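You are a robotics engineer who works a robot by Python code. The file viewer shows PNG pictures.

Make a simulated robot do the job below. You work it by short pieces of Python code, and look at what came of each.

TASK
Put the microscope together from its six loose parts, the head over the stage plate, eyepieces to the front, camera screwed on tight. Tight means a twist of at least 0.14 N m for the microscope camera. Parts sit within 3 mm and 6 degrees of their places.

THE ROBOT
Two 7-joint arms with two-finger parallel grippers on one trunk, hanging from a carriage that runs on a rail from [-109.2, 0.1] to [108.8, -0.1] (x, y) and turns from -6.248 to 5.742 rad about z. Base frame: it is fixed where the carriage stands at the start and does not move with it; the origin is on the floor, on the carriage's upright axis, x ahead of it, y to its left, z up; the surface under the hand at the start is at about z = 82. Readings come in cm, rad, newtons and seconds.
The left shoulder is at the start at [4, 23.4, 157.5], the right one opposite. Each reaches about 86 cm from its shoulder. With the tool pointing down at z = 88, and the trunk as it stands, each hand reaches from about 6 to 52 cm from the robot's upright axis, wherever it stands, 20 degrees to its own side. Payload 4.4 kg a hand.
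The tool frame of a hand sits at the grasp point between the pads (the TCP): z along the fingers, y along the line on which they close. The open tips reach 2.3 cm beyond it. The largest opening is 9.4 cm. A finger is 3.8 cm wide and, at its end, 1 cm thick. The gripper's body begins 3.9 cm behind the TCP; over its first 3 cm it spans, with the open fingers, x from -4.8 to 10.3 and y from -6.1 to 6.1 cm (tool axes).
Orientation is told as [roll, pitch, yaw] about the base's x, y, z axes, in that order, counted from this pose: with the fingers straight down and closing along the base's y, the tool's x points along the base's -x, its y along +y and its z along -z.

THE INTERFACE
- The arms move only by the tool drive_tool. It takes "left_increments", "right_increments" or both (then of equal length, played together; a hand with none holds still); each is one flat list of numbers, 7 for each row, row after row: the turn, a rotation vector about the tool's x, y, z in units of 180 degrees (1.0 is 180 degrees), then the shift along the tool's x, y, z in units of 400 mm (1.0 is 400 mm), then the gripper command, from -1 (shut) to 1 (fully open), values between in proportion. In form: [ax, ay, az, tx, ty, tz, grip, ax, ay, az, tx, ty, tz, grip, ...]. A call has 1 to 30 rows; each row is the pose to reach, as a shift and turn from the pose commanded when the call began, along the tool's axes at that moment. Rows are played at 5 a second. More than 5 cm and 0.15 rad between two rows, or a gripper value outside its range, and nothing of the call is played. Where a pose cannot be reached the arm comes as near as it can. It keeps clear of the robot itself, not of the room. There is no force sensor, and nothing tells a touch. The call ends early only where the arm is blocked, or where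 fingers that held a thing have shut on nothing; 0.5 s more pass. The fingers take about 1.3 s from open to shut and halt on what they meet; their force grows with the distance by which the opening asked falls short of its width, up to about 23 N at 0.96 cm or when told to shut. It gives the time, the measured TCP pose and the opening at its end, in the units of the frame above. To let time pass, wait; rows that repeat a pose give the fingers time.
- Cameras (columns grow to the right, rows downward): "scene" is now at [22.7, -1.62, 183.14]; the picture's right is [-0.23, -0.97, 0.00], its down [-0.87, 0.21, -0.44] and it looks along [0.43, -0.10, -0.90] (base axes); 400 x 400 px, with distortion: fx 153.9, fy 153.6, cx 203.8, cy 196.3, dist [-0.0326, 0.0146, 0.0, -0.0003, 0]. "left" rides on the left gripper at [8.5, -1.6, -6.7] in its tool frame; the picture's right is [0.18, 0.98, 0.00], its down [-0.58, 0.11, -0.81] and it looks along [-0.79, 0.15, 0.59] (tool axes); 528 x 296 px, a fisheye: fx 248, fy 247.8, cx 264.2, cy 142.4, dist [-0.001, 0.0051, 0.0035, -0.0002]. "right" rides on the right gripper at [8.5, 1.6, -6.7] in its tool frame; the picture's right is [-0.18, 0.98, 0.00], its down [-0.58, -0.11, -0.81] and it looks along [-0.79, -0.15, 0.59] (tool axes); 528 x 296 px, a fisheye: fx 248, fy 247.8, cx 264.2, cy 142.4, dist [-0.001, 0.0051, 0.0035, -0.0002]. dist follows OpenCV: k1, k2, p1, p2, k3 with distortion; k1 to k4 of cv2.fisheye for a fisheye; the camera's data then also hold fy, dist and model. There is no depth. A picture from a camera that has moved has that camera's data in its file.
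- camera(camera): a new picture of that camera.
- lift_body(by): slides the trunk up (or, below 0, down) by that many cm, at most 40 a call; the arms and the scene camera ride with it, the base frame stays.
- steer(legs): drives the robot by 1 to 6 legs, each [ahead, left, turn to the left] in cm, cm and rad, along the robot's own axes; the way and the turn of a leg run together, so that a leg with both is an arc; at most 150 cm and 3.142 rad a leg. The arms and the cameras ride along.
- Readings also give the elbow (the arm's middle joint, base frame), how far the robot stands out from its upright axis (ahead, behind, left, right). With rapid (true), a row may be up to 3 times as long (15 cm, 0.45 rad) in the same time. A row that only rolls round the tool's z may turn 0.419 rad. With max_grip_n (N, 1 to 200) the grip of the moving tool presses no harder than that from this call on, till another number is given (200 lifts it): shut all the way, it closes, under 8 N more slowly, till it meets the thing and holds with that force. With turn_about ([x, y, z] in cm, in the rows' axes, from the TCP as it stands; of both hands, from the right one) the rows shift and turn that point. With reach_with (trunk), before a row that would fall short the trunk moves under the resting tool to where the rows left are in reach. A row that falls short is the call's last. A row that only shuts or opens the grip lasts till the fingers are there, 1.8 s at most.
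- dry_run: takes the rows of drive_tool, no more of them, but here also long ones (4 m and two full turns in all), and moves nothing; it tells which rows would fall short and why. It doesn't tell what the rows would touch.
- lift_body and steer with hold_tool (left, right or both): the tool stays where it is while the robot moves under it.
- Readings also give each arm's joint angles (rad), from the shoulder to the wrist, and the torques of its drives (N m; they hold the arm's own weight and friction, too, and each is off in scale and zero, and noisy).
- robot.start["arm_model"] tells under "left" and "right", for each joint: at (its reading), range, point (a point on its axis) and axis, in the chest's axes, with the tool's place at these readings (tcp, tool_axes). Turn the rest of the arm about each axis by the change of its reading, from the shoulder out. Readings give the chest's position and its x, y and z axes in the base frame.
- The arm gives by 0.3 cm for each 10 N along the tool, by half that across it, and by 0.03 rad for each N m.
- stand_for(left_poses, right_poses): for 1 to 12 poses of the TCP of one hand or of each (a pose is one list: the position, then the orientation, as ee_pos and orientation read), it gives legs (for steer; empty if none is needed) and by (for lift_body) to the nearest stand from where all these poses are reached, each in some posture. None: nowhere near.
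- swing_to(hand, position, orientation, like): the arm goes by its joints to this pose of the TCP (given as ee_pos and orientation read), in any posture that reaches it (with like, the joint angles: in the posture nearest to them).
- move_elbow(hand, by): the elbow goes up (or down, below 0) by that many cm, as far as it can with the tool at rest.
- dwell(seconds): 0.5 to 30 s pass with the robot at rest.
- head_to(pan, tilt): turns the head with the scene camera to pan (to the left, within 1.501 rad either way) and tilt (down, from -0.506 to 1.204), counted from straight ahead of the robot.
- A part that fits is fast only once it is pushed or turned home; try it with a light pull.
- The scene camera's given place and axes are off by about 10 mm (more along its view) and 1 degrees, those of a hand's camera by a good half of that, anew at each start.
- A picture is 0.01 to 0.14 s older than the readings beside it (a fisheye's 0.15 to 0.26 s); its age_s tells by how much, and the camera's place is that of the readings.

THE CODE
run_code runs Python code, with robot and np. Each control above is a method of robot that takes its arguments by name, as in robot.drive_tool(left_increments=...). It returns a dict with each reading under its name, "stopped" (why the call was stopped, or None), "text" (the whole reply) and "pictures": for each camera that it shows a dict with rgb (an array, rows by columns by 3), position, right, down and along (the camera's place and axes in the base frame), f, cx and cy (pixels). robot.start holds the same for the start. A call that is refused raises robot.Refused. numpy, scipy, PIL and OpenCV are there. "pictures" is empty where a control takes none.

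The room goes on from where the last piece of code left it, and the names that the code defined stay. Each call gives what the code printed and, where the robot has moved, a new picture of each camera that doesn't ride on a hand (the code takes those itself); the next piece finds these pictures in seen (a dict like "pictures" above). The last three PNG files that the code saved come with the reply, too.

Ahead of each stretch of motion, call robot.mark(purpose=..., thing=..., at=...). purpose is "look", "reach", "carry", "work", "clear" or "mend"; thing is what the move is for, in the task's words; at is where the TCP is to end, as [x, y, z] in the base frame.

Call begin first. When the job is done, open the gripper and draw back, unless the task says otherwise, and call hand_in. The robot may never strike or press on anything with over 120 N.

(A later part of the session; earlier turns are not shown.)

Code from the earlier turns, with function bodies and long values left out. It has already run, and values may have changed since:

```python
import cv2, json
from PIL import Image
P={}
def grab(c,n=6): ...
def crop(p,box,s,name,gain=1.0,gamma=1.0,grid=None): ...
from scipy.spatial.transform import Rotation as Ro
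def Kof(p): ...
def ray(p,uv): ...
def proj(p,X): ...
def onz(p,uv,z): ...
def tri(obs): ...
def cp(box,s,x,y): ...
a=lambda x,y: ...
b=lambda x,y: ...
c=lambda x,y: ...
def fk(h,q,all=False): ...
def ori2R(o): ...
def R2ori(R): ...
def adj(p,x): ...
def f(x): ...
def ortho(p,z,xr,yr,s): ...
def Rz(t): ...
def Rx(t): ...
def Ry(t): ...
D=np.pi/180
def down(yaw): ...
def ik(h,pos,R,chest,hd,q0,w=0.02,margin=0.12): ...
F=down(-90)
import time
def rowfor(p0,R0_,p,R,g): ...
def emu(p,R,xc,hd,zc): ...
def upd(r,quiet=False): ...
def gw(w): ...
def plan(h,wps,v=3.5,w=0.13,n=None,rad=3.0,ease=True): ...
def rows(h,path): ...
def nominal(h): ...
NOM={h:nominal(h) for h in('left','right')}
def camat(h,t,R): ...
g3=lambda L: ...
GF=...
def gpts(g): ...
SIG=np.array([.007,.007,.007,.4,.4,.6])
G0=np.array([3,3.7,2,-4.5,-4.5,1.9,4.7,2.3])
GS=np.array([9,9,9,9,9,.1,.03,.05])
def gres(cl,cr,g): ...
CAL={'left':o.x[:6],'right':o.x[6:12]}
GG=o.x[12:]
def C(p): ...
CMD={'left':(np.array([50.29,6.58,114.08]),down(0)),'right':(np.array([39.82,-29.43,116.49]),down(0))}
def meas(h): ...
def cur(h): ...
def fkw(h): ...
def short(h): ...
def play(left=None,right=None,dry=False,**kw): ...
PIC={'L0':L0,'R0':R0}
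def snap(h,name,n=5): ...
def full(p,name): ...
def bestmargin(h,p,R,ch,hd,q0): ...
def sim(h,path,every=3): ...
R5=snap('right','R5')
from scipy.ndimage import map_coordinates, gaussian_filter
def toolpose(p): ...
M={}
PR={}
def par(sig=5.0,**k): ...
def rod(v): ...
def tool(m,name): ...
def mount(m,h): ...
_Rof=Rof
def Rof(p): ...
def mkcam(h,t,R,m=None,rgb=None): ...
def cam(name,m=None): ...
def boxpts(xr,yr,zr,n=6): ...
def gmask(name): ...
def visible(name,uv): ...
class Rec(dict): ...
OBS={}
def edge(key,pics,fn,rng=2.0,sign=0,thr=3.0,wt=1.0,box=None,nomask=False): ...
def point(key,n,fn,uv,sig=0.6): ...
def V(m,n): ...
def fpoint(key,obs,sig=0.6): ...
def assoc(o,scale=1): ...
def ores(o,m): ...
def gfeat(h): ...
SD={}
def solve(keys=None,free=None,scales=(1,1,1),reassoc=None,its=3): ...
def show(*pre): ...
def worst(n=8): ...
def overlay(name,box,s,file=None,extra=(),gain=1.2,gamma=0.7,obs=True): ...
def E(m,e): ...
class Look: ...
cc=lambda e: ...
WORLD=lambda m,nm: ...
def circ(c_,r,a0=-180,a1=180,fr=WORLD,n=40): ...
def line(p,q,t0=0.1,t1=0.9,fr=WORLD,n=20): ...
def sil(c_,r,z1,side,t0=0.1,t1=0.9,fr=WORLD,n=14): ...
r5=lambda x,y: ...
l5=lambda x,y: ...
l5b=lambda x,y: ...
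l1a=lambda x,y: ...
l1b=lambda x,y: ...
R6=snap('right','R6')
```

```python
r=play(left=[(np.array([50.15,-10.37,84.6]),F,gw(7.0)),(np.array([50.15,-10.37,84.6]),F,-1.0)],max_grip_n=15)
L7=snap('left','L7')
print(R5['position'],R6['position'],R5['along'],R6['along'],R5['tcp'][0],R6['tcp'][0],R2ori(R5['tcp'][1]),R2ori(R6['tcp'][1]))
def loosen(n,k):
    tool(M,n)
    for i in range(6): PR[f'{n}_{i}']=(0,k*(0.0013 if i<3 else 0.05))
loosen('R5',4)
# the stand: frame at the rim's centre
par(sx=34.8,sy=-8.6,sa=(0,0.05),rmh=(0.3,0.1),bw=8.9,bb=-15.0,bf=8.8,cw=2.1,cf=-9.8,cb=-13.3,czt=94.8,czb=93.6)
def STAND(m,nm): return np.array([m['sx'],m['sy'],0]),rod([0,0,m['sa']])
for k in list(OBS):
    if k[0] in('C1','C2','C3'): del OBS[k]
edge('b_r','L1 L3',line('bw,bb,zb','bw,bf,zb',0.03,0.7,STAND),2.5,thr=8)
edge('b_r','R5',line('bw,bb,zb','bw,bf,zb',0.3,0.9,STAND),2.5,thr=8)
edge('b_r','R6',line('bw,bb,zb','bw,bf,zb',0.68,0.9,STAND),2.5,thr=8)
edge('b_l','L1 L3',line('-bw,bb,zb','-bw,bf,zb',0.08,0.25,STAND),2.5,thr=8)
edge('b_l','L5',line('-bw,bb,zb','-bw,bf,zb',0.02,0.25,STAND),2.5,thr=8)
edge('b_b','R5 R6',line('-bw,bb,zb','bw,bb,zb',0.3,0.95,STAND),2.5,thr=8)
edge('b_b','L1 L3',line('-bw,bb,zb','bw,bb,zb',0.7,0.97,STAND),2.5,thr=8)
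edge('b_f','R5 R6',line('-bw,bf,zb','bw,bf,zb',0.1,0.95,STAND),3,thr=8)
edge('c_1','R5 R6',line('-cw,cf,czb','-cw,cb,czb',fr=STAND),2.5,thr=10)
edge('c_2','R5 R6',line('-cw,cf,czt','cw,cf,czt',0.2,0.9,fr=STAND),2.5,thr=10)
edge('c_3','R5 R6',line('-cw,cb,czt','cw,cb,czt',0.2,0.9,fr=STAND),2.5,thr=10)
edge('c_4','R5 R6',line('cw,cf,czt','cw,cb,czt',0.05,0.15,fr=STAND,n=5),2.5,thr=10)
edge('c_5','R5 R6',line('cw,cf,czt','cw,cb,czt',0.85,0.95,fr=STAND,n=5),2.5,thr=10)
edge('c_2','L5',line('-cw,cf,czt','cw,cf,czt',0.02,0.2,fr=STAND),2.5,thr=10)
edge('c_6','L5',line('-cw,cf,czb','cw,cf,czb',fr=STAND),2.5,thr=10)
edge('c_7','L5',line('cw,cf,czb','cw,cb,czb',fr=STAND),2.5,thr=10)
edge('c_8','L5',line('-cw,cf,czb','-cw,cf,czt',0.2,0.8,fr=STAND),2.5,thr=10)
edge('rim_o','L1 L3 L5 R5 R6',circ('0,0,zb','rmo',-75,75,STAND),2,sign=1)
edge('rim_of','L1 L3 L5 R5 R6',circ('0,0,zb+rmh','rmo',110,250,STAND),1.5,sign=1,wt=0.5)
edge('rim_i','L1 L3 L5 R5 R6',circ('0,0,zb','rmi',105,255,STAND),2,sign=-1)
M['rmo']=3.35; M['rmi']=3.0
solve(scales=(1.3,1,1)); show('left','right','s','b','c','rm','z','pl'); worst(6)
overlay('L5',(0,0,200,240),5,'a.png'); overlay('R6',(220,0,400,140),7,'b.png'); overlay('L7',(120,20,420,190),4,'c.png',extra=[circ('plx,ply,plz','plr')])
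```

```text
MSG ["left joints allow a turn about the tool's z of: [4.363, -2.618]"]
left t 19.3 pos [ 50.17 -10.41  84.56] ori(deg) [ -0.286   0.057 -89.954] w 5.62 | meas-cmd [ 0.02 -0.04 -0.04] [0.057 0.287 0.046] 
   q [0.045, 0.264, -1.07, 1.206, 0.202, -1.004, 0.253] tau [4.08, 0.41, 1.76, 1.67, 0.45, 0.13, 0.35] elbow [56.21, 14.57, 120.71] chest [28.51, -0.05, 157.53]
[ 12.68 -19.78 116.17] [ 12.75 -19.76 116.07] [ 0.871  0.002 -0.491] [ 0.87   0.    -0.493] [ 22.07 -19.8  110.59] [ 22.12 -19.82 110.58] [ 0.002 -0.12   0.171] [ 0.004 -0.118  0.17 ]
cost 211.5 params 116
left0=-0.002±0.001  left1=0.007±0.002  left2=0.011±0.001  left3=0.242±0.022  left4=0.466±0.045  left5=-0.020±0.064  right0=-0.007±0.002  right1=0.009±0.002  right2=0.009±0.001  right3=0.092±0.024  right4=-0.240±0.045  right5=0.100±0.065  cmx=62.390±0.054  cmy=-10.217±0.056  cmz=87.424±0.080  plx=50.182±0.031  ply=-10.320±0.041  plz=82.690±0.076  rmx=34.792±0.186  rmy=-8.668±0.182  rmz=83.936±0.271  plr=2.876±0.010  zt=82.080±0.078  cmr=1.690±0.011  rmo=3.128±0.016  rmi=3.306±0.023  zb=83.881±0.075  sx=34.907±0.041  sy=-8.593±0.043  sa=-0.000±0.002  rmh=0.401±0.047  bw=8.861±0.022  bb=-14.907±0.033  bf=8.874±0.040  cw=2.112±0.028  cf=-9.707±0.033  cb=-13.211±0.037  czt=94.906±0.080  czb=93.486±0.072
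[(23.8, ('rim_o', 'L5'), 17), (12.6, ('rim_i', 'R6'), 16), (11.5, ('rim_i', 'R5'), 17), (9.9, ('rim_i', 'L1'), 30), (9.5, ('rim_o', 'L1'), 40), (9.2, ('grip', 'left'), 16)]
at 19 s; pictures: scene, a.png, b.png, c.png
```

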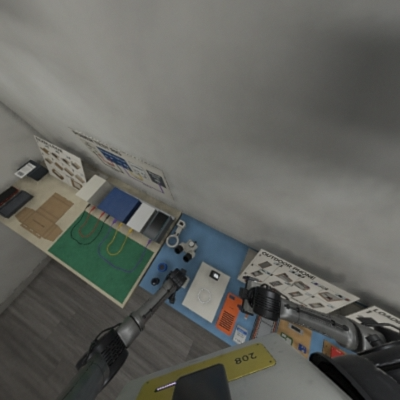

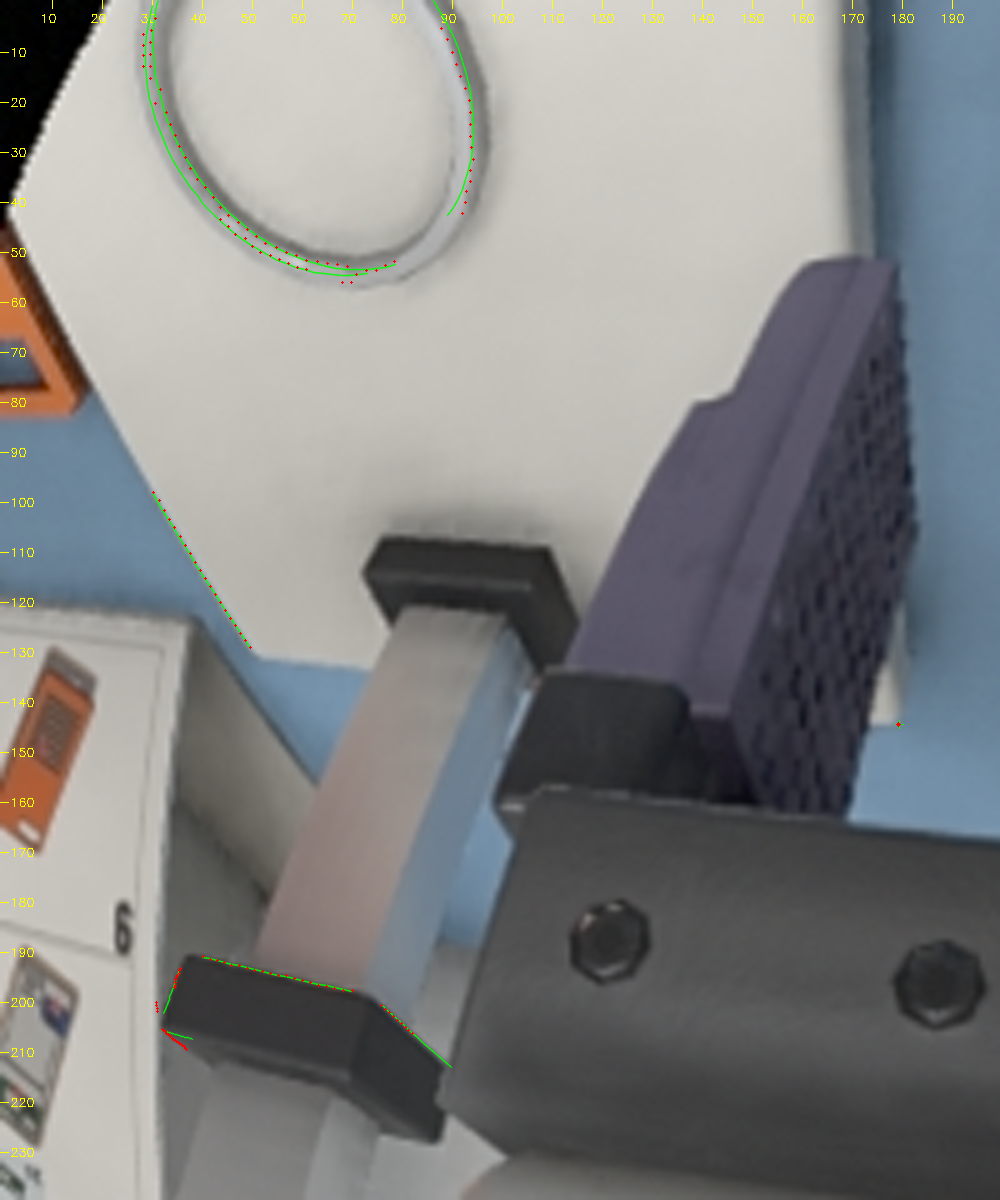

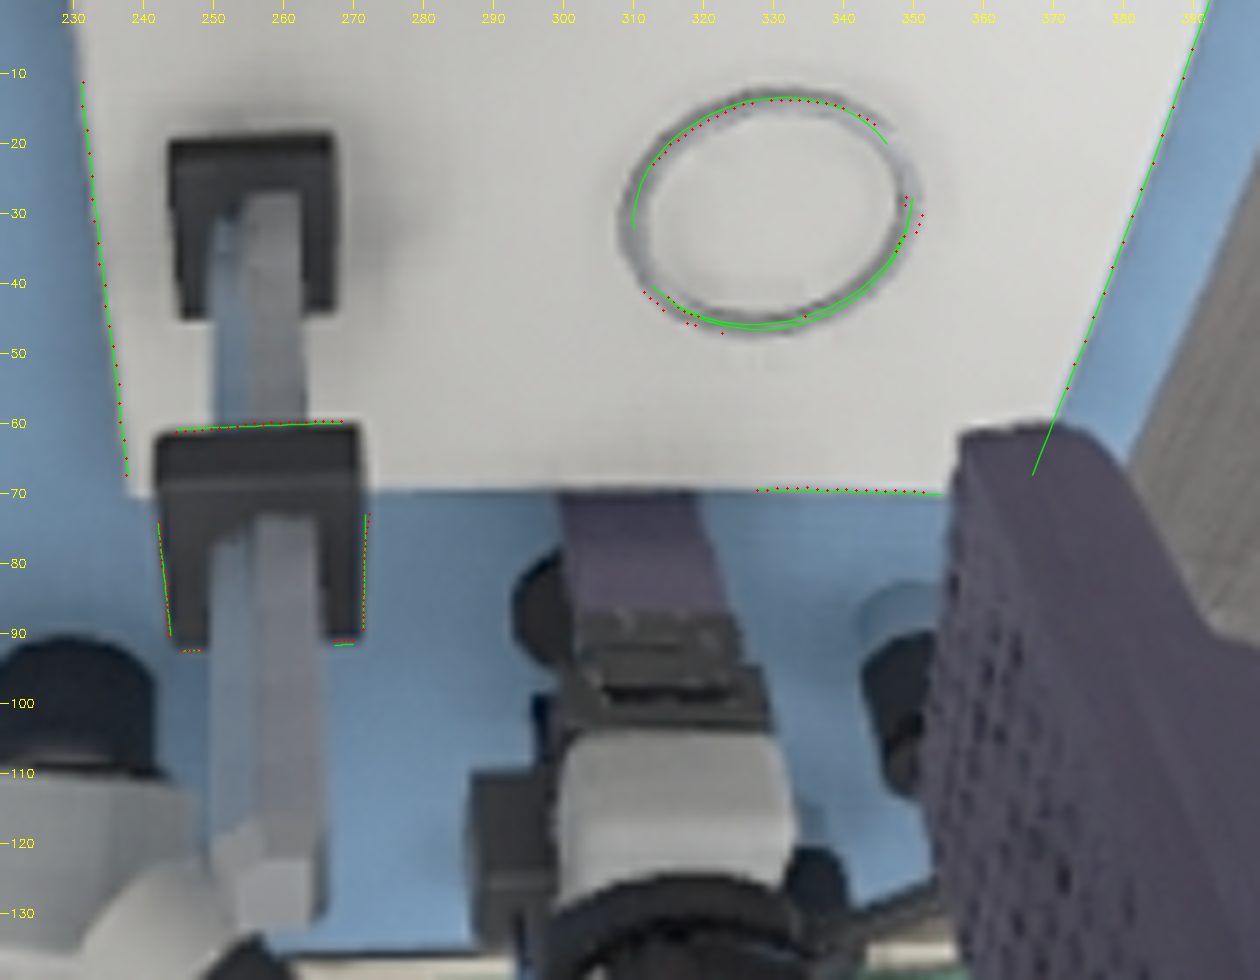

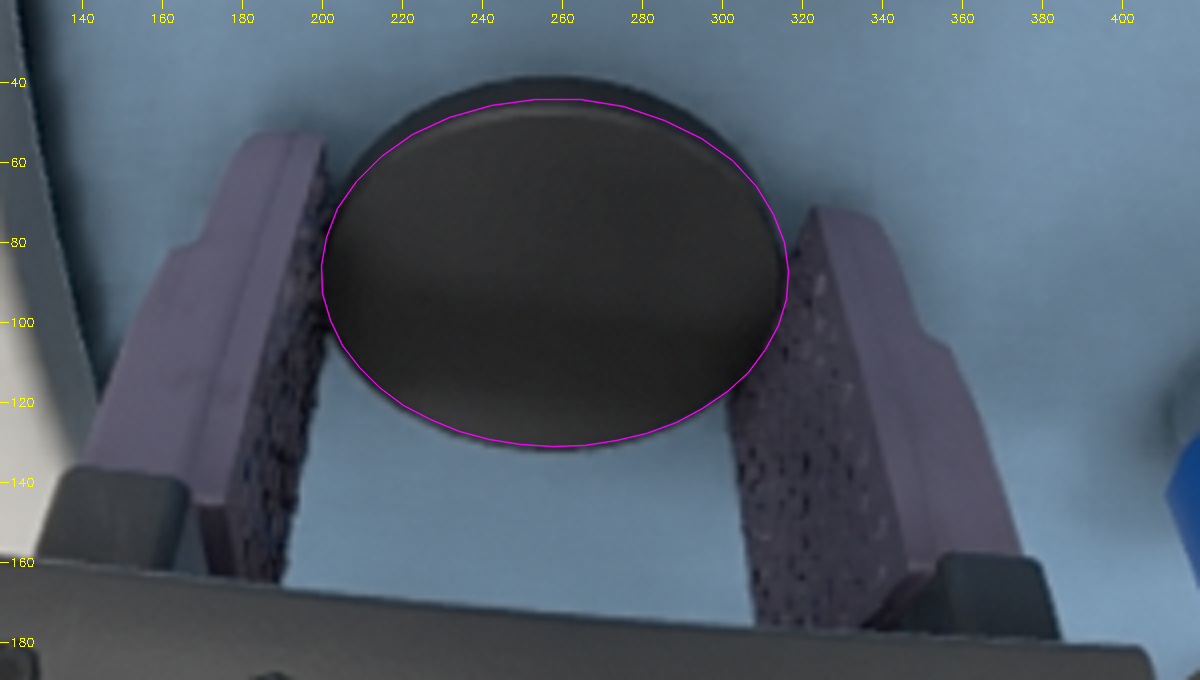

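```python
del OBS[('c_2','L5')]
edge('rim_o','L1 L3 L5 R5 R6',circ('0,0,zb','rmo',-75,75,STAND),2,sign=-1)
edge('rim_of','L1 L3 L5 R5 R6',circ('0,0,zb+rmh','rmo',110,250,STAND),1.5,sign=-1,wt=0.5)
edge('rim_i','L1 L3 L5 R5 R6',circ('0,0,zb','rmi',105,255,STAND),2,sign=1)
M['rmo']=3.35; M['rmi']=3.0; M['rmh']=0.3
solve(scales=(1.3,1,1)); show('left','right','s','b','c','rm','z','pl'); worst(4)
tx,ty=M['sx'],M['sy']-0.04
robot.mark(purpose='carry',thing='stage plate',at=[tx,ty,86.4])
r=play(left=plan('left',[((50.15,-10.37,89.3),F,None),((tx,ty,89.3),F,None),((tx,ty,87.7),F,None)],v=2.8))
L8a=snap('left','L8a',2); time.sleep(0.6); L8=snap('left','L8'); R8=snap('right','R8')
print(L8a['age_s'],L8['age_s'],L8a['position'],L8['position'],cv2.phaseCorrelate(L8a['rgb'][:140,400:500,1],L8['rgb'][:140,400:500,1]))
RIM=[circ('0,0,zb','rmo',fr=STAND),circ('0,0,zb+rmh','rmi',fr=STAND)]
overlay('L8',(0,0,528,230),3,'a.png',extra=RIM); overlay('R8',(260,0,400,100),8,'b.png',extra=RIM)
```

```text
cost 132.5 params 116
left0=-0.002±0.001  left1=0.007±0.002  left2=0.011±0.001  left3=0.239±0.022  left4=0.472±0.045  left5=-0.032±0.064  right0=-0.007±0.002  right1=0.009±0.002  right2=0.009±0.001  right3=0.096±0.023  right4=-0.239±0.045  right5=0.089±0.065  cmx=62.397±0.054  cmy=-10.211±0.056  cmz=87.431±0.080  plx=50.180±0.031  ply=-10.317±0.041  plz=82.688±0.076  rmx=34.792±0.186  rmy=-8.668±0.182  rmz=83.936±0.271  plr=2.879±0.010  zt=82.079±0.078  cmr=1.692±0.011  rmo=3.414±0.014  rmi=2.969±0.017  zb=83.867±0.075  sx=34.895±0.039  sy=-8.637±0.042  sa=0.000±0.002  rmh=0.389±0.036  bw=8.875±0.021  bb=-14.883±0.031  bf=8.887±0.034  cw=2.143±0.034  cf=-9.678±0.031  cb=-13.194±0.036  czt=94.814±0.092  czb=93.497±0.072
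[(9.2, ('grip', 'left'), 16), (6.4, ('b_r', 'L3'), 20), (5.7, ('rim_i', 'R6'), 38), (5.7, ('rim_i', 'R5'), 40)]
MSG ["left joints allow a turn about the tool's z of: [4.538, -1.92]"]
left t 21.7 pos [34.86 -8.88 87.71] ori(deg) [ -0.286   0.057 -89.954] w 5.59 | meas-cmd [-0.035 -0.203  0.01 ] [0.057 0.287 0.046] 
   q [-0.117, 0.134, -1.175, 1.314, -0.056, -1.143, 0.482] tau [0.99, -3.77, 0.41, 3.41, 0.31, 0.14, 0.33] elbow [48.32, 16.22, 120.16] chest [28.52, -0.04, 157.5]
0.18 0.18 [33.21 -0.23 94.45] [33.21 -0.23 94.45] ((0.010916476117436957, 0.002005275903897541), 1.002313646237672)
at 22 s; pictures: scene, a.png, b.png
```

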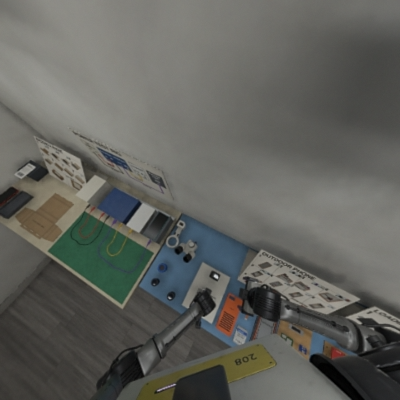

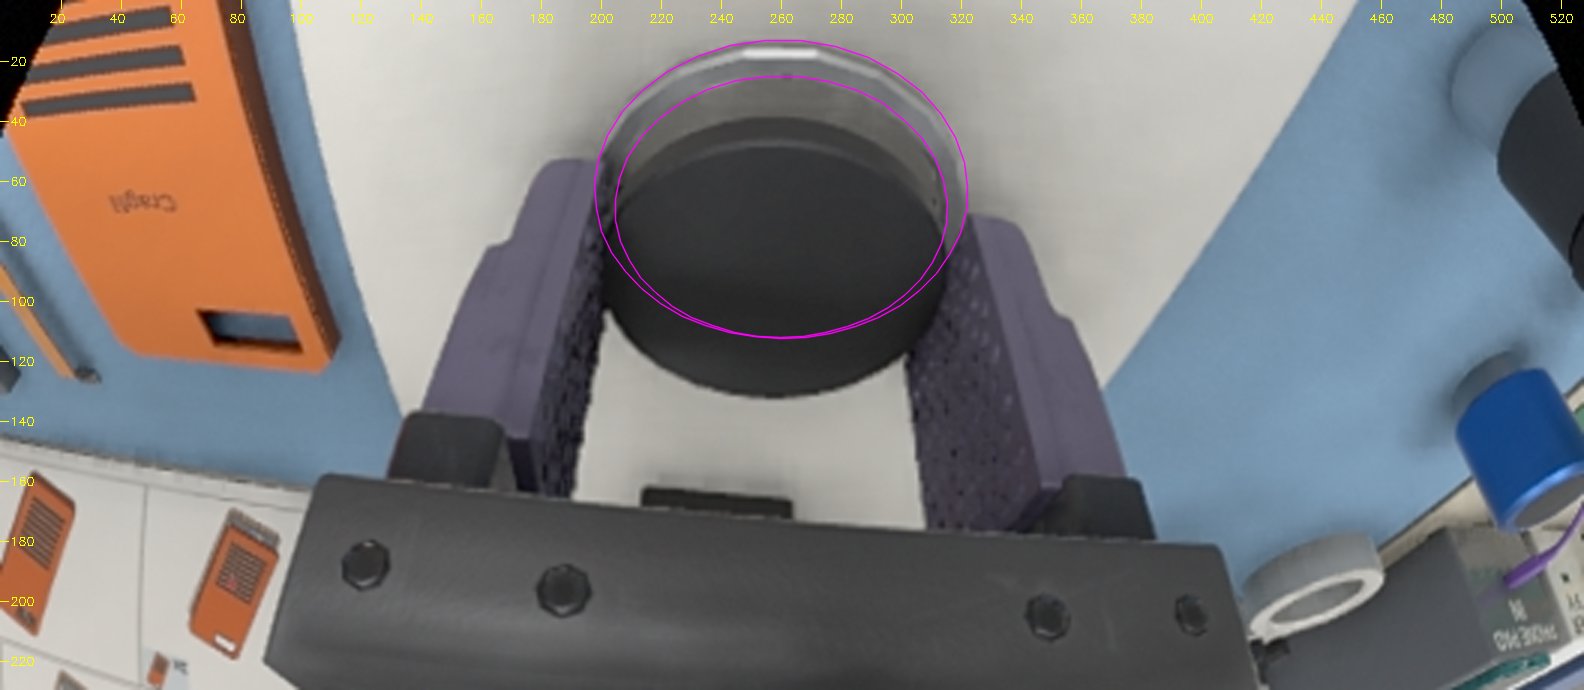

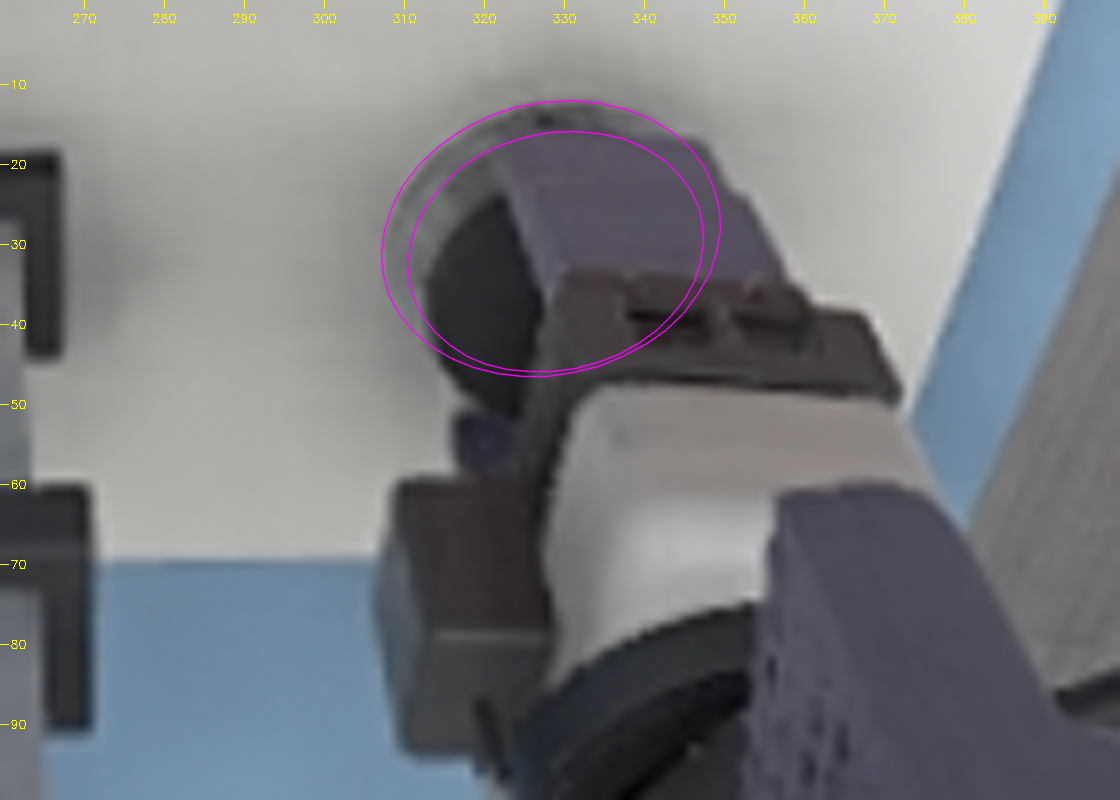

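```python
def HELD(pre,lpic=None):
    """frame of a held thing: in the left tool frame, (x,y,z) offset and small turn on top of HR[pre]"""
    def fr(m,nm):
        t,R=tool(m,lpic or ('L'+nm[1:]))
        return t+R@V(m,pre),R@HR[pre]@rod([m[pre+'a'],m[pre+'b'],m[pre+'c']])
    return fr
HR={}
def hold(pre,pos,Rw,pic,sp=0.3,sr=0.02):
    t,R=tool(M,pic); HR[pre]=R.T@Rw; o=R.T@(np.array(pos)-t); sp=np.broadcast_to(sp,3); sr=np.broadcast_to(sr,3)
    par(**{pre+k:(v,s) for k,v,s in zip('xyz',o,sp)}); par(**{pre+k:(0,s) for k,s in zip('abc',sr)}); return HELD(pre)
HP=hold('hp',(M['plx'],M['ply'],M['zt']),np.eye(3),'L7',0.1,0.01)
loosen('L8',2)
edge('hp_b','L8',circ('0,0,0','plr',-55,55,HP),2.5,thr=8)
edge('hp_t','L8',circ('0,0,plz-zt','plr',120,240,HP),2.5,thr=8)
edge('hp_t','R8',circ('0,0,plz-zt','plr',-110,-85,HP,n=10),2.5,thr=8,wt=0)
edge('rim_o','L8',circ('0,0,zb','rmo',-60,60,STAND),2,sign=-1)
edge('b_l','L8',line('-bw,bb,zb','-bw,bf,zb',0.15,0.7,STAND),2.5,thr=8)
edge('b_r','L8',line('bw,bb,zb','bw,bf,zb',0.15,0.95,STAND),2.5,thr=8)
del OBS[('hp_t','R8')]
solve(scales=(1.3,1),reassoc=lambda k:k[1]=='L8'); show('hp','L8','s','z','rm'); worst(4)
t,R=HP(M,'L8'); print(t,Ro.from_matrix(R).as_rotvec()/D,'delta',np.array([M['sx'],M['sy'],M['zb']])-t, 'cmd',cur('left')[0],tool(M,'L8')[0])
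overlay('L8',(180,0,340,140),8,'a.png',extra=RIM[1:]);overlay('R8',(290,0,370,60),12,'b.png',extra=[circ('0,0,0','plr',fr=HP),circ('0,0,plz-zt','plr',fr=HP)]+RIM[:1])
```

```text
cost 150.5 params 128
rmx=34.792±0.186  rmy=-8.668±0.182  rmz=83.936±0.271  zt=82.056±0.067  rmo=3.416±0.013  rmi=2.970±0.017  zb=83.839±0.066  sx=34.890±0.037  sy=-8.641±0.040  sa=0.001±0.002  rmh=0.388±0.035  L8_0=0.001±0.002  L8_1=-0.003±0.002  L8_2=0.000±0.002  L8_3=0.041±0.039  L8_4=0.066±0.038  L8_5=0.094±0.040  hpx=0.046±0.043  hpy=-0.004±0.018  hpz=2.464±0.062  hpa=-0.004±0.008  hpb=0.001±0.006  hpc=0.000±0.010
[(9.6, ('grip', 'left'), 16), (7.3, ('rim_o', 'L8'), 35), (6.9, ('b_r', 'L3'), 20), (5.8, ('cm_top', 'L6'), 32)]
[34.852 -8.681 85.351] [-0.095 -0.079  0.048] delta [ 0.038  0.04  -1.511] cmd [34.895 -8.677 87.7  ] [34.862 -8.734 87.814]
at 22 s; pictures: a.png, b.png
```

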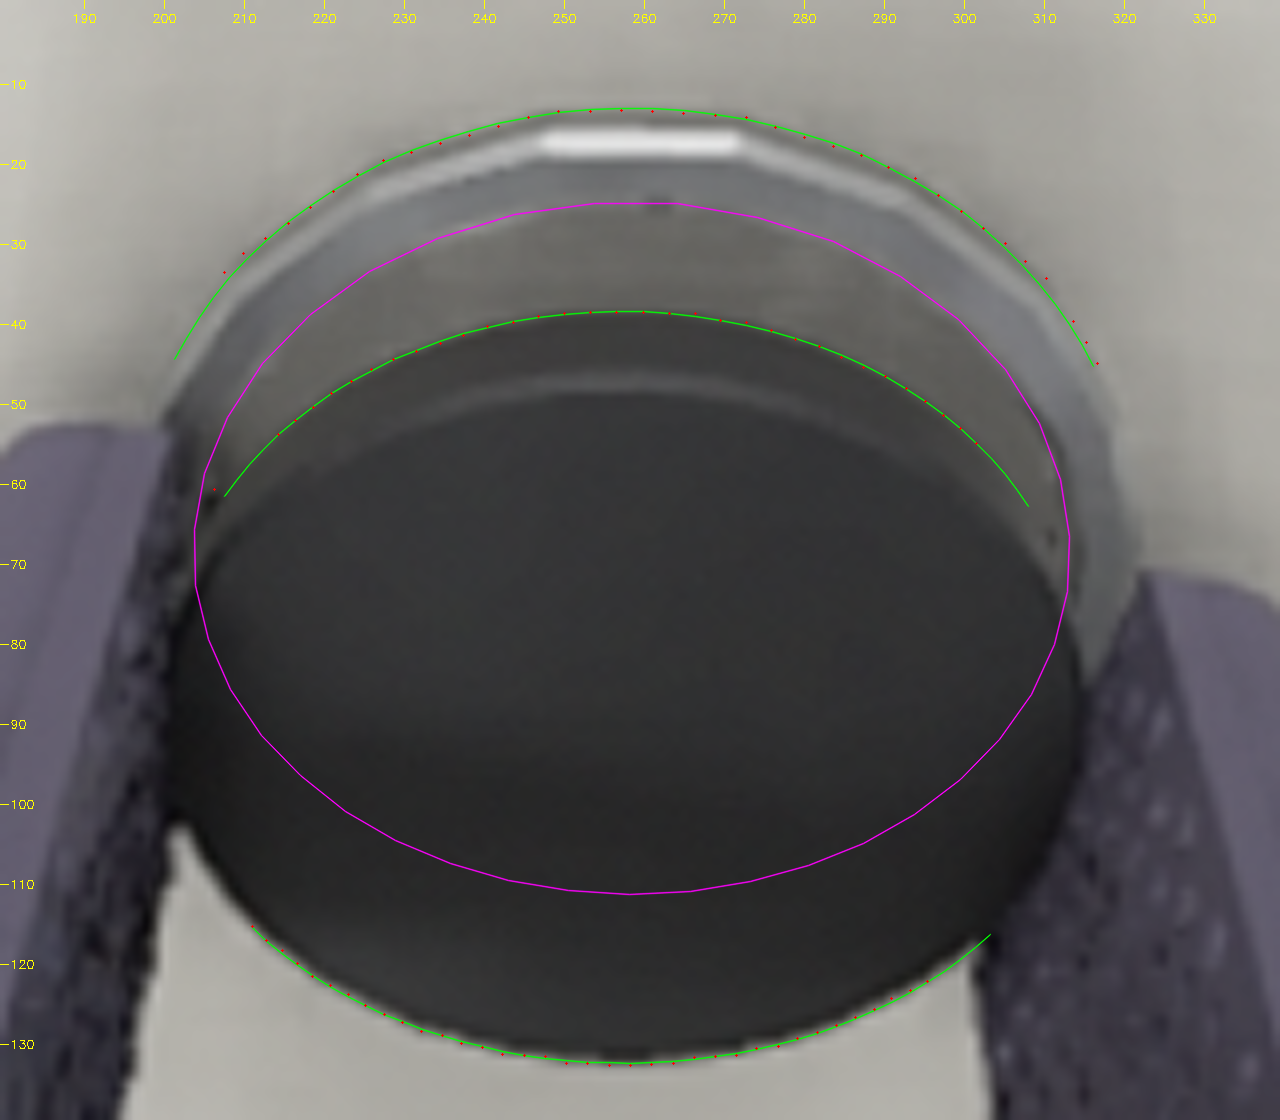

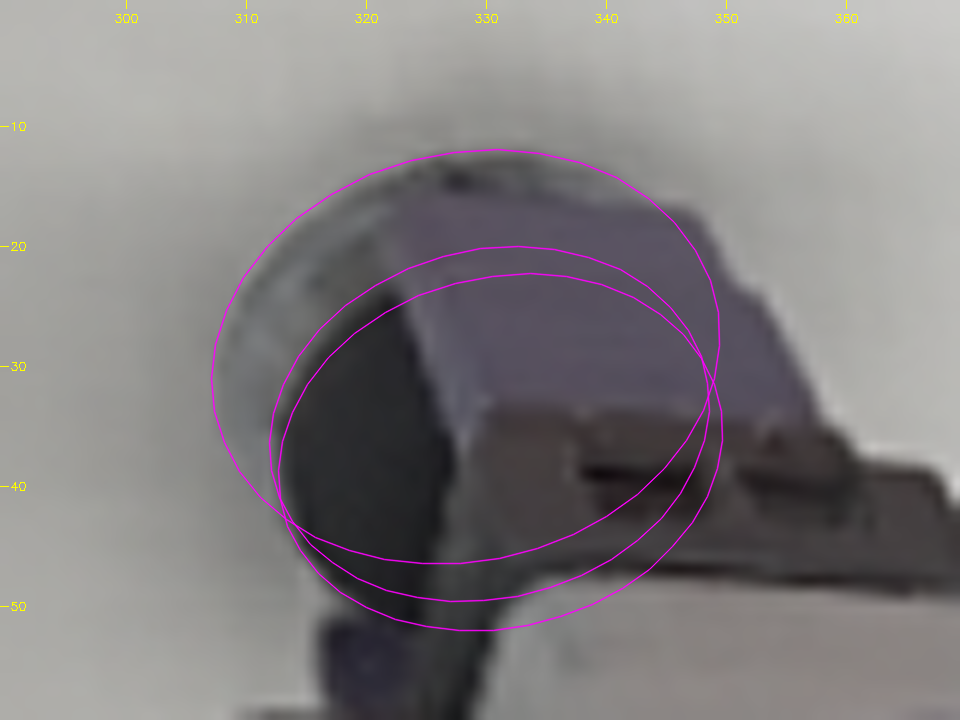

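```python
tp=np.array([34.92,-8.66,86.42])
r=play(left=plan('left',[(tp,F,None)],n=3))
L9=snap('left','L9')
robot.mark(purpose='clear',thing='stage plate',at=tp.tolist())
r=play(left=[(tp,F,gw(6.8))])
L10=snap('left','L10')
ex=[circ('0,0,zb+plz-zt','plr',fr=STAND)]
Image.fromarray(np.hstack([overlay('L9',(180,10,340,160),5,extra=ex),overlay('L10',(180,10,340,160),5,extra=ex)])).save('a.png')
```

```text
MSG ["left joints allow a turn about the tool's z of: [4.538, -1.92]"]
left t 22.6 pos [34.86 -8.65 86.67] ori(deg) [  0.057   0.    -89.897] w 5.59 | meas-cmd [-0.06  0.01  0.25] [ 0.    -0.057  0.103] 
   q [-0.113, 0.12, -1.173, 1.267, -0.065, -1.114, 0.487] tau [1.11, -2.95, 1.24, 0.38, 0.21, 0.76, 0.25] elbow [47.69, 15.7, 119.86] chest [28.53, -0.03, 157.53]
MSG ["left joints allow a turn about the tool's z of: [4.538, -1.92]"]
left t 23.5 pos [34.55 -8.66 86.67] ori(deg) [  0.172  -0.057 -89.84 ] w 6.72 | meas-cmd [-0.37  0.    0.25] [-0.057 -0.172  0.16 ] 
   q [-0.115, 0.115, -1.175, 1.264, -0.075, -1.117, 0.494] tau [2.62, -1.59, 2.28, -0.24, -0.42, 0.3, 0.25] elbow [47.8, 15.69, 119.76] chest [28.35, -0.0, 157.42]
at 24 s; pictures: scene, a.png
```

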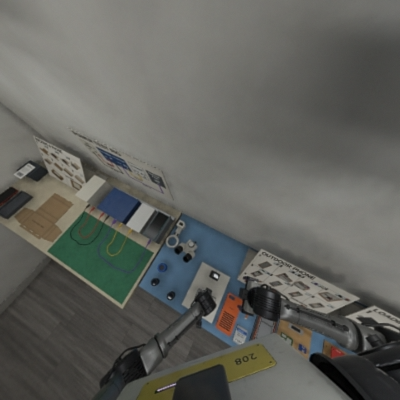

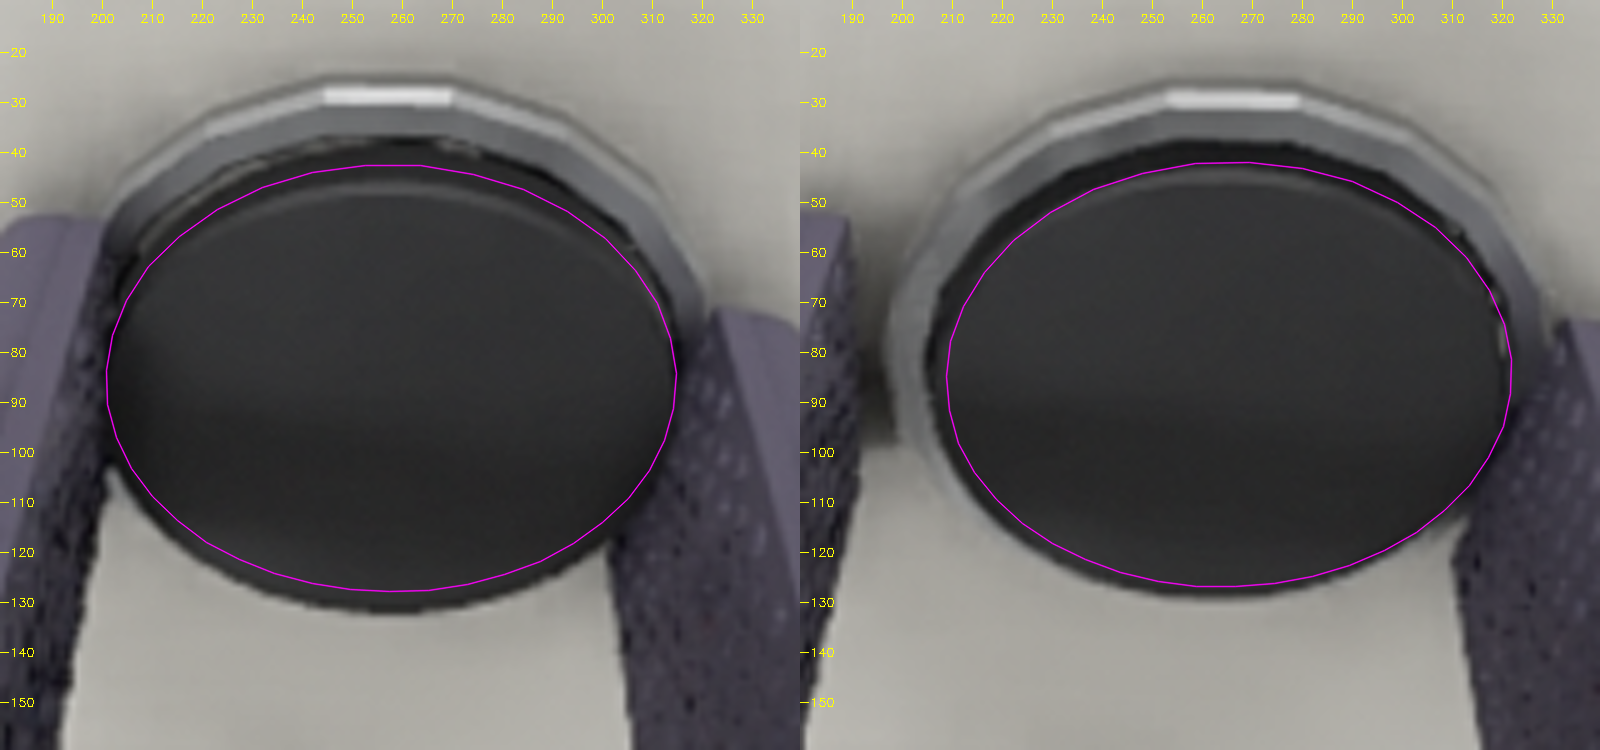

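```python
Tf=np.array([15,-12,105.5]); Rf=Rz(5*D)@Ry(-35*D)@down(0)
print(proj(mkcam('right',Tf,Rf),[(34.9,-8.6,84),(34.9,-22,95),(34.9,-22,108),(34.9,-8.6,97),(32,-3,108),(32,1,112),(34.9,-11,113)]))
dh=-65*D-(-0.852); Cc=Rz(-dh)
Tp=Cc@(Tf-[38,0,0])+[28.5,0,0]; Rp=Cc@Rf; print(Tp,R2ori(Rp)/D)
pl=plan('left',[((34.9,-8.6,90),F,None),((36,-6,97),F,None)],n=7); pr=plan('right',[(Tp,Rp,None)],n=7)
sim('right',pr)
if play(left=pl,right=pr,dry=True):
    robot.mark(purpose='clear',thing='stage plate',at=[36,-6,97])
    r=play(left=pl,right=pr)
    L11=snap('left','L11'); R11=snap('right','R11')
    overlay('L11',(190,0,300,90),10,'a.png',extra=ex+RIM[:1]); full(R11,'b.png'); full(L11,'c.png')
```

```text
[[276.886  -8.06 ]
 [188.321  75.031]
 [196.954 171.979]
 [290.143  74.714]
 [350.945 156.232]
 [384.591 185.024]
 [286.196 202.208]]
[  9.756 -17.935 105.5  ] [  0.    -35.     21.184]
0 [ 21.016 -19.834 110.098] [-0.514  0.785 -0.781  2.391  0.096 -1.325 -0.008] 0.0 [-13.22  -25.928 131.919]
3 [ 14.785 -18.783 107.554] [-0.72   1.008 -0.743  2.273  0.032 -0.705  0.012] 0.0 [-17.951 -29.066 139.541]
6 [  9.756 -17.935 105.5  ] [-0.856  1.077 -0.692  2.094 -0.076 -0.229  0.032] 0.0 [-19.421 -29.642 142.827]
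dry 7 every row is in reach
MSG ["left joints allow a turn about the tool's z of: [4.712, -2.094]", "right joints allow a turn about the tool's z of: [4.887, -4.189]"]
left t 25.4 pos [35.87 -6.06 96.91] ori(deg) [  0.057   0.057 -89.84 ] w 6.82 | meas-cmd [-0.13 -0.06 -0.09] [ 0.057 -0.057  0.16 ] 
   q [-0.188, 0.286, -1.176, 1.754, -0.068, -1.419, 0.485] tau [-0.34, -1.48, -0.09, 3.5, 0.16, 0.11, 0.34] elbow [50.57, 21.74, 121.17] chest [28.38, -0.0, 157.42]
right t 25.4 pos [  9.77 -17.68 105.57] ori(deg) [ -0.172 -34.721  21.314] w 9.38 | meas-cmd [0.014 0.255 0.07 ] [-0.232  0.209  0.032] 
   q [-0.867, 1.073, -0.684, 2.096, -0.093, -0.234, 0.038] tau [-5.23, 5.72, -0.07, 5.09, -0.1, 0.7, 0.04] elbow [-19.68, -29.59, 142.71] chest [28.38, -0.0, 157.42]
at 25 s; pictures: scene, a.png, b.png, c.png
```

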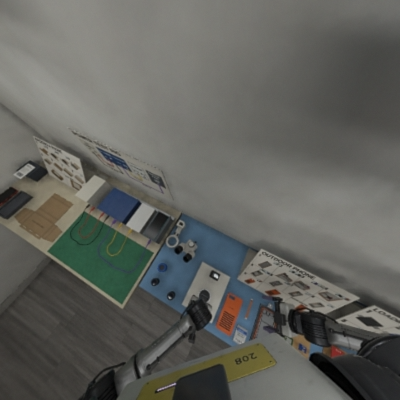

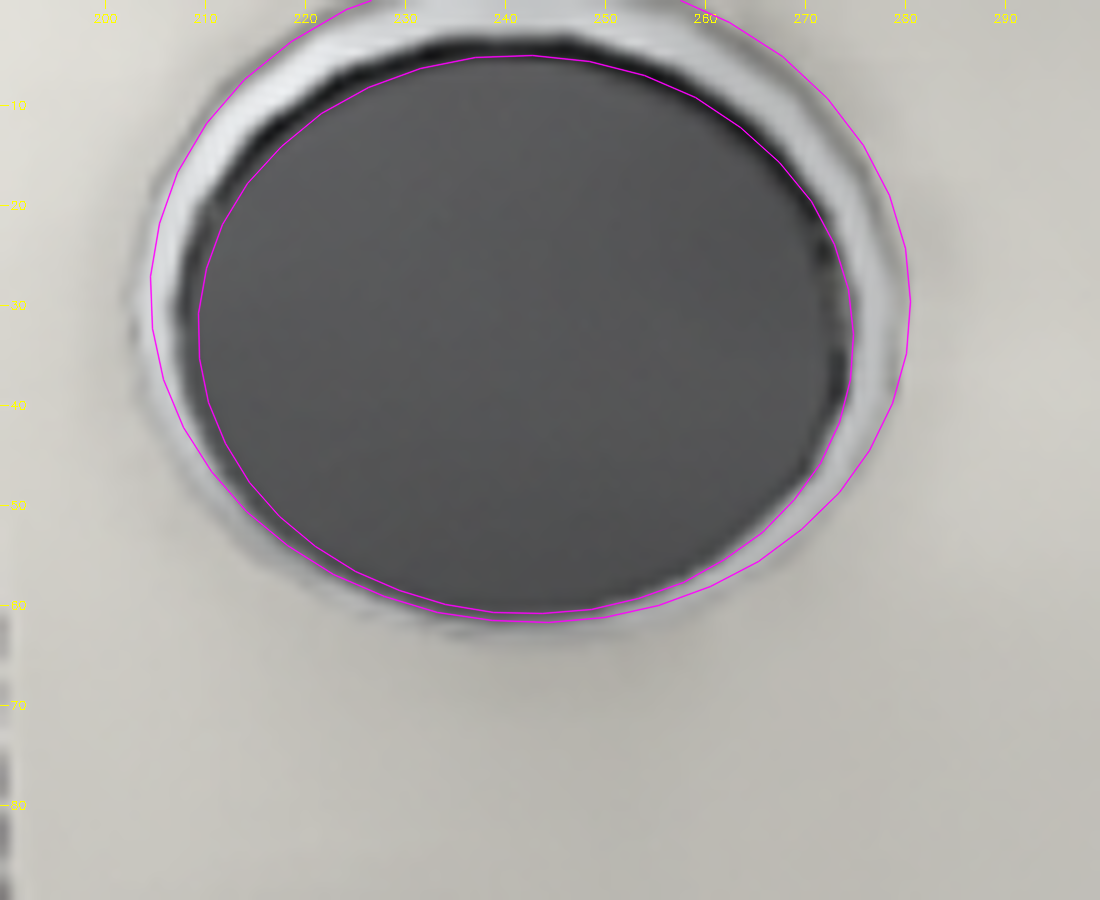

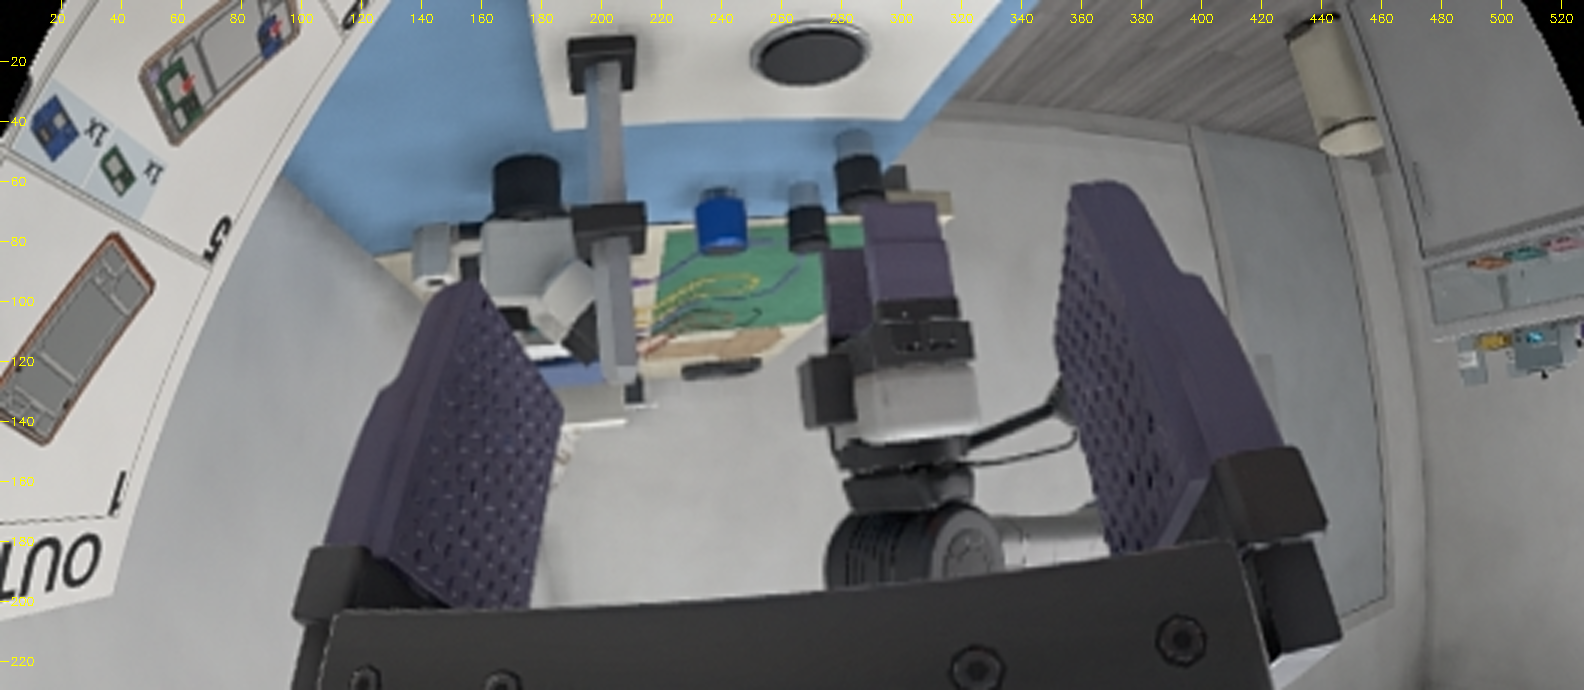

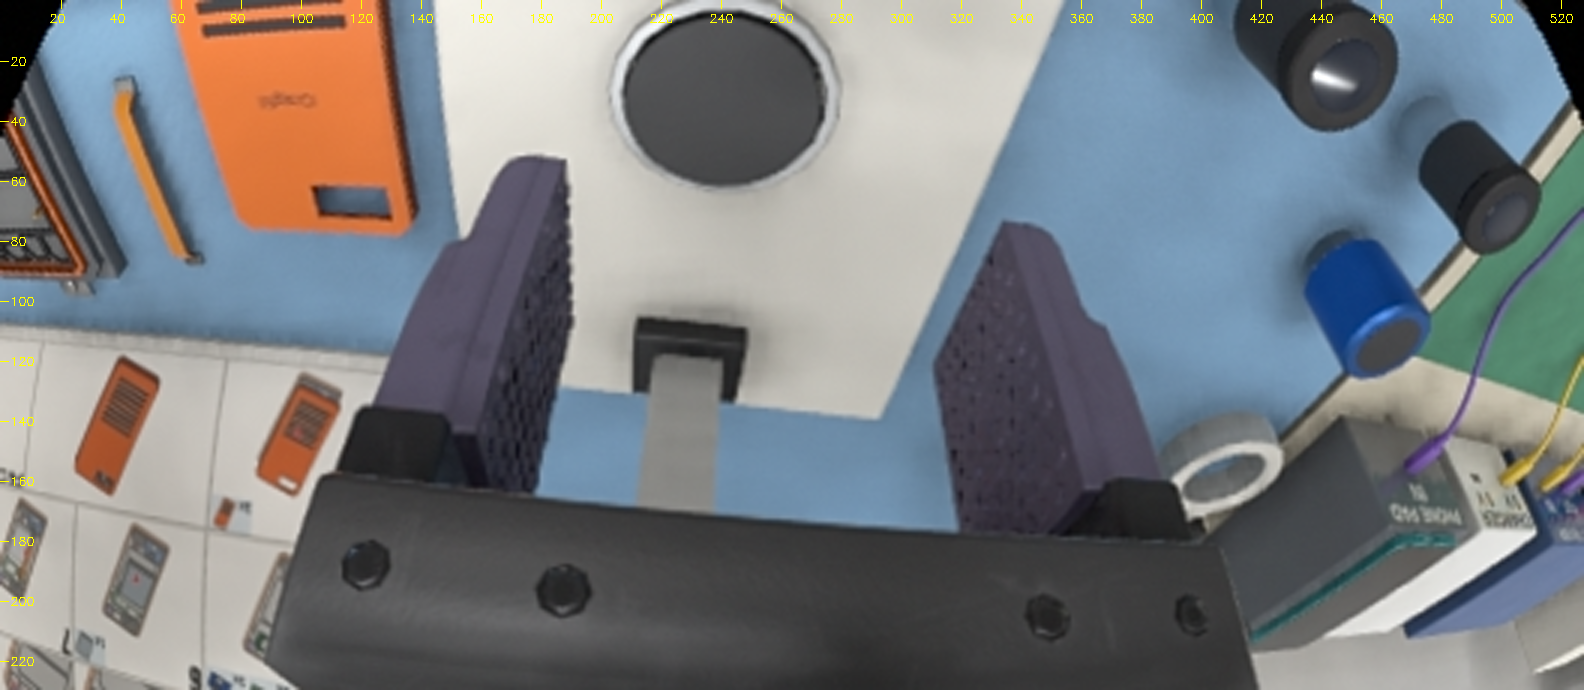

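```python
def FREE(pre,R0=np.eye(3)):
    return lambda m,nm:(V(m,pre),rod([m[pre+'a'],m[pre+'b'],0])@rod([0,0,m[pre+'c']])@R0)
def standedges(n,l=None,r_=None,bk=(),f=None):
    if l: edge('b_l',n,line('-bw,bb,zb','-bw,bf,zb',*l,STAND),2.5,thr=8)
    if r_: edge('b_r',n,line('bw,bb,zb','bw,bf,zb',*r_,STAND),2.5,thr=8)
    for i,k in enumerate(bk): edge(f'b_b{i}',n,line('-bw,bb,zb','bw,bb,zb',*k,STAND),2.5,thr=8)
    if f: edge('b_f',n,line('-bw,bf,zb','bw,bf,zb',*f,STAND),2.5,thr=8)
for n in('L10','L11','R11'): loosen(n,3)
standedges('L11',(0.25,0.6),(0.03,0.6),[(0.05,0.25),(0.6,0.95)]); standedges('L10',(0.2,0.7),(0.2,0.95))
standedges('R11',None,(0.3,0.95),[(0.3,0.95)],(0.4,0.95))
edge('rim_o','L10',circ('0,0,zb','rmo',-60,60,STAND),2,sign=-1)
edge('cm_top','L11',circ('cmx,cmy,cmz','cmr'),2)
edge('eA_top','L11',circ('eAx,eAy,eAz','eAr',95,265),2.5,thr=10)
edge('eB_top','L11',circ('eBx,eBy,eAz','eAr',95,265),2.5,thr=10)
par(pqx=34.85,pqy=-8.65,pqz=84.45,pqa=(0,0.1),pqb=(0,0.1),pqc=(0,0.01))
edge('pq','L10 L11 R11',circ('0,0,0','plr',100,260,FREE('pq')),2.5,thr=10)
edge('pq2','L10 L11',circ('0,0,0','plr',-70,70,FREE('pq')),2,sign=1,thr=2)
solve(scales=(1.3,1),reassoc=lambda k:k[1] in('L10','L11','R11')); show('pq','s','z','rm','eA','eB'); worst(4)
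robot.mark(purpose='reach',thing='head holder',at=[43.6,-7.9,97])
r=upd(robot.steer(legs=[[5.26,8.07,-0.282]]))
for h in CMD: CMD[h]=meas(h)
L12=snap('left','L12'); R12=snap('right','R12'); full(R12,'b.png'); full(L12,'a.png'); S12=grab('scene'); crop(S12,(130,200,280,350),7,'c.png',gain=1.3,grid=20)
```

```text
cost 231.6 params 152
eAx=61.759±0.047  eAy=-2.475±0.046  eAz=87.865±0.069  rmx=34.792±0.186  rmy=-8.668±0.182  rmz=83.936±0.271  zt=82.059±0.065  eAr=1.926±0.015  eBx=50.619±0.035  eBy=-1.086±0.039  rmo=3.416±0.012  rmi=2.973±0.016  zb=83.843±0.063  sx=34.875±0.034  sy=-8.639±0.038  sa=-0.000±0.002  rmh=0.392±0.034  pqx=34.858±0.037  pqy=-8.629±0.045  pqz=84.651±0.067  pqa=-0.008±0.006  pqb=0.002±0.006  pqc=-0.000±0.010
[(24.6, ('cm_top', 'L11'), 32), (11.2, ('pq2', 'L10'), 38), (9.7, ('pq2', 'L11'), 40), (9.6, ('grip', 'left'), 16)]
clock: 28.6
left_ee_pos: [35.9, -6.42, 96.3]
left_orientation: [0.001, 0.003, -1.568]
left_width: 6.82
left_joint angles: [-0.183, 0.276, -1.175, 1.726, -0.066, -1.403, 0.483]
left_joint torques: [-0.14, -2.2, -0.4, 3.78, 0.19, 0.06, 0.33]
left_elbow: [50.88, 21.31, 120.91]
right_ee_pos: [10.63, -17.85, 105.74]
right_orientation: [-0.002, -0.576, 0.35]
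right_width: 9.38
right_joint angles: [-0.843, 1.066, -0.698, 2.126, -0.073, -0.307, 0.042]
right_joint torques: [-4.62, 5.78, -0.12, 5.45, -0.1, 0.58, -0.01]
right_elbow: [-18.82, -29.66, 142.42]
trunk travel left (down, up): [-71.2, 5.8]
robot x, y, heading: [28.69, -0.03, -0.852]
stands out: [27.8, 16.2, 37.9, 63.5]
chest position: [28.6, 0.11, 157.43]
chest axes: [[0.6581, -0.7529, -0.0007], [0.7529, 0.6581, 0.0005], [0.0001, -0.0008, 1.0]]
head pan, tilt: [-0.239, 1.112]
stopped in leg 1: the robot was blocked; the commanded pose is now the measured one
at 29 s; pictures: scene, b.png, a.png, c.png
```

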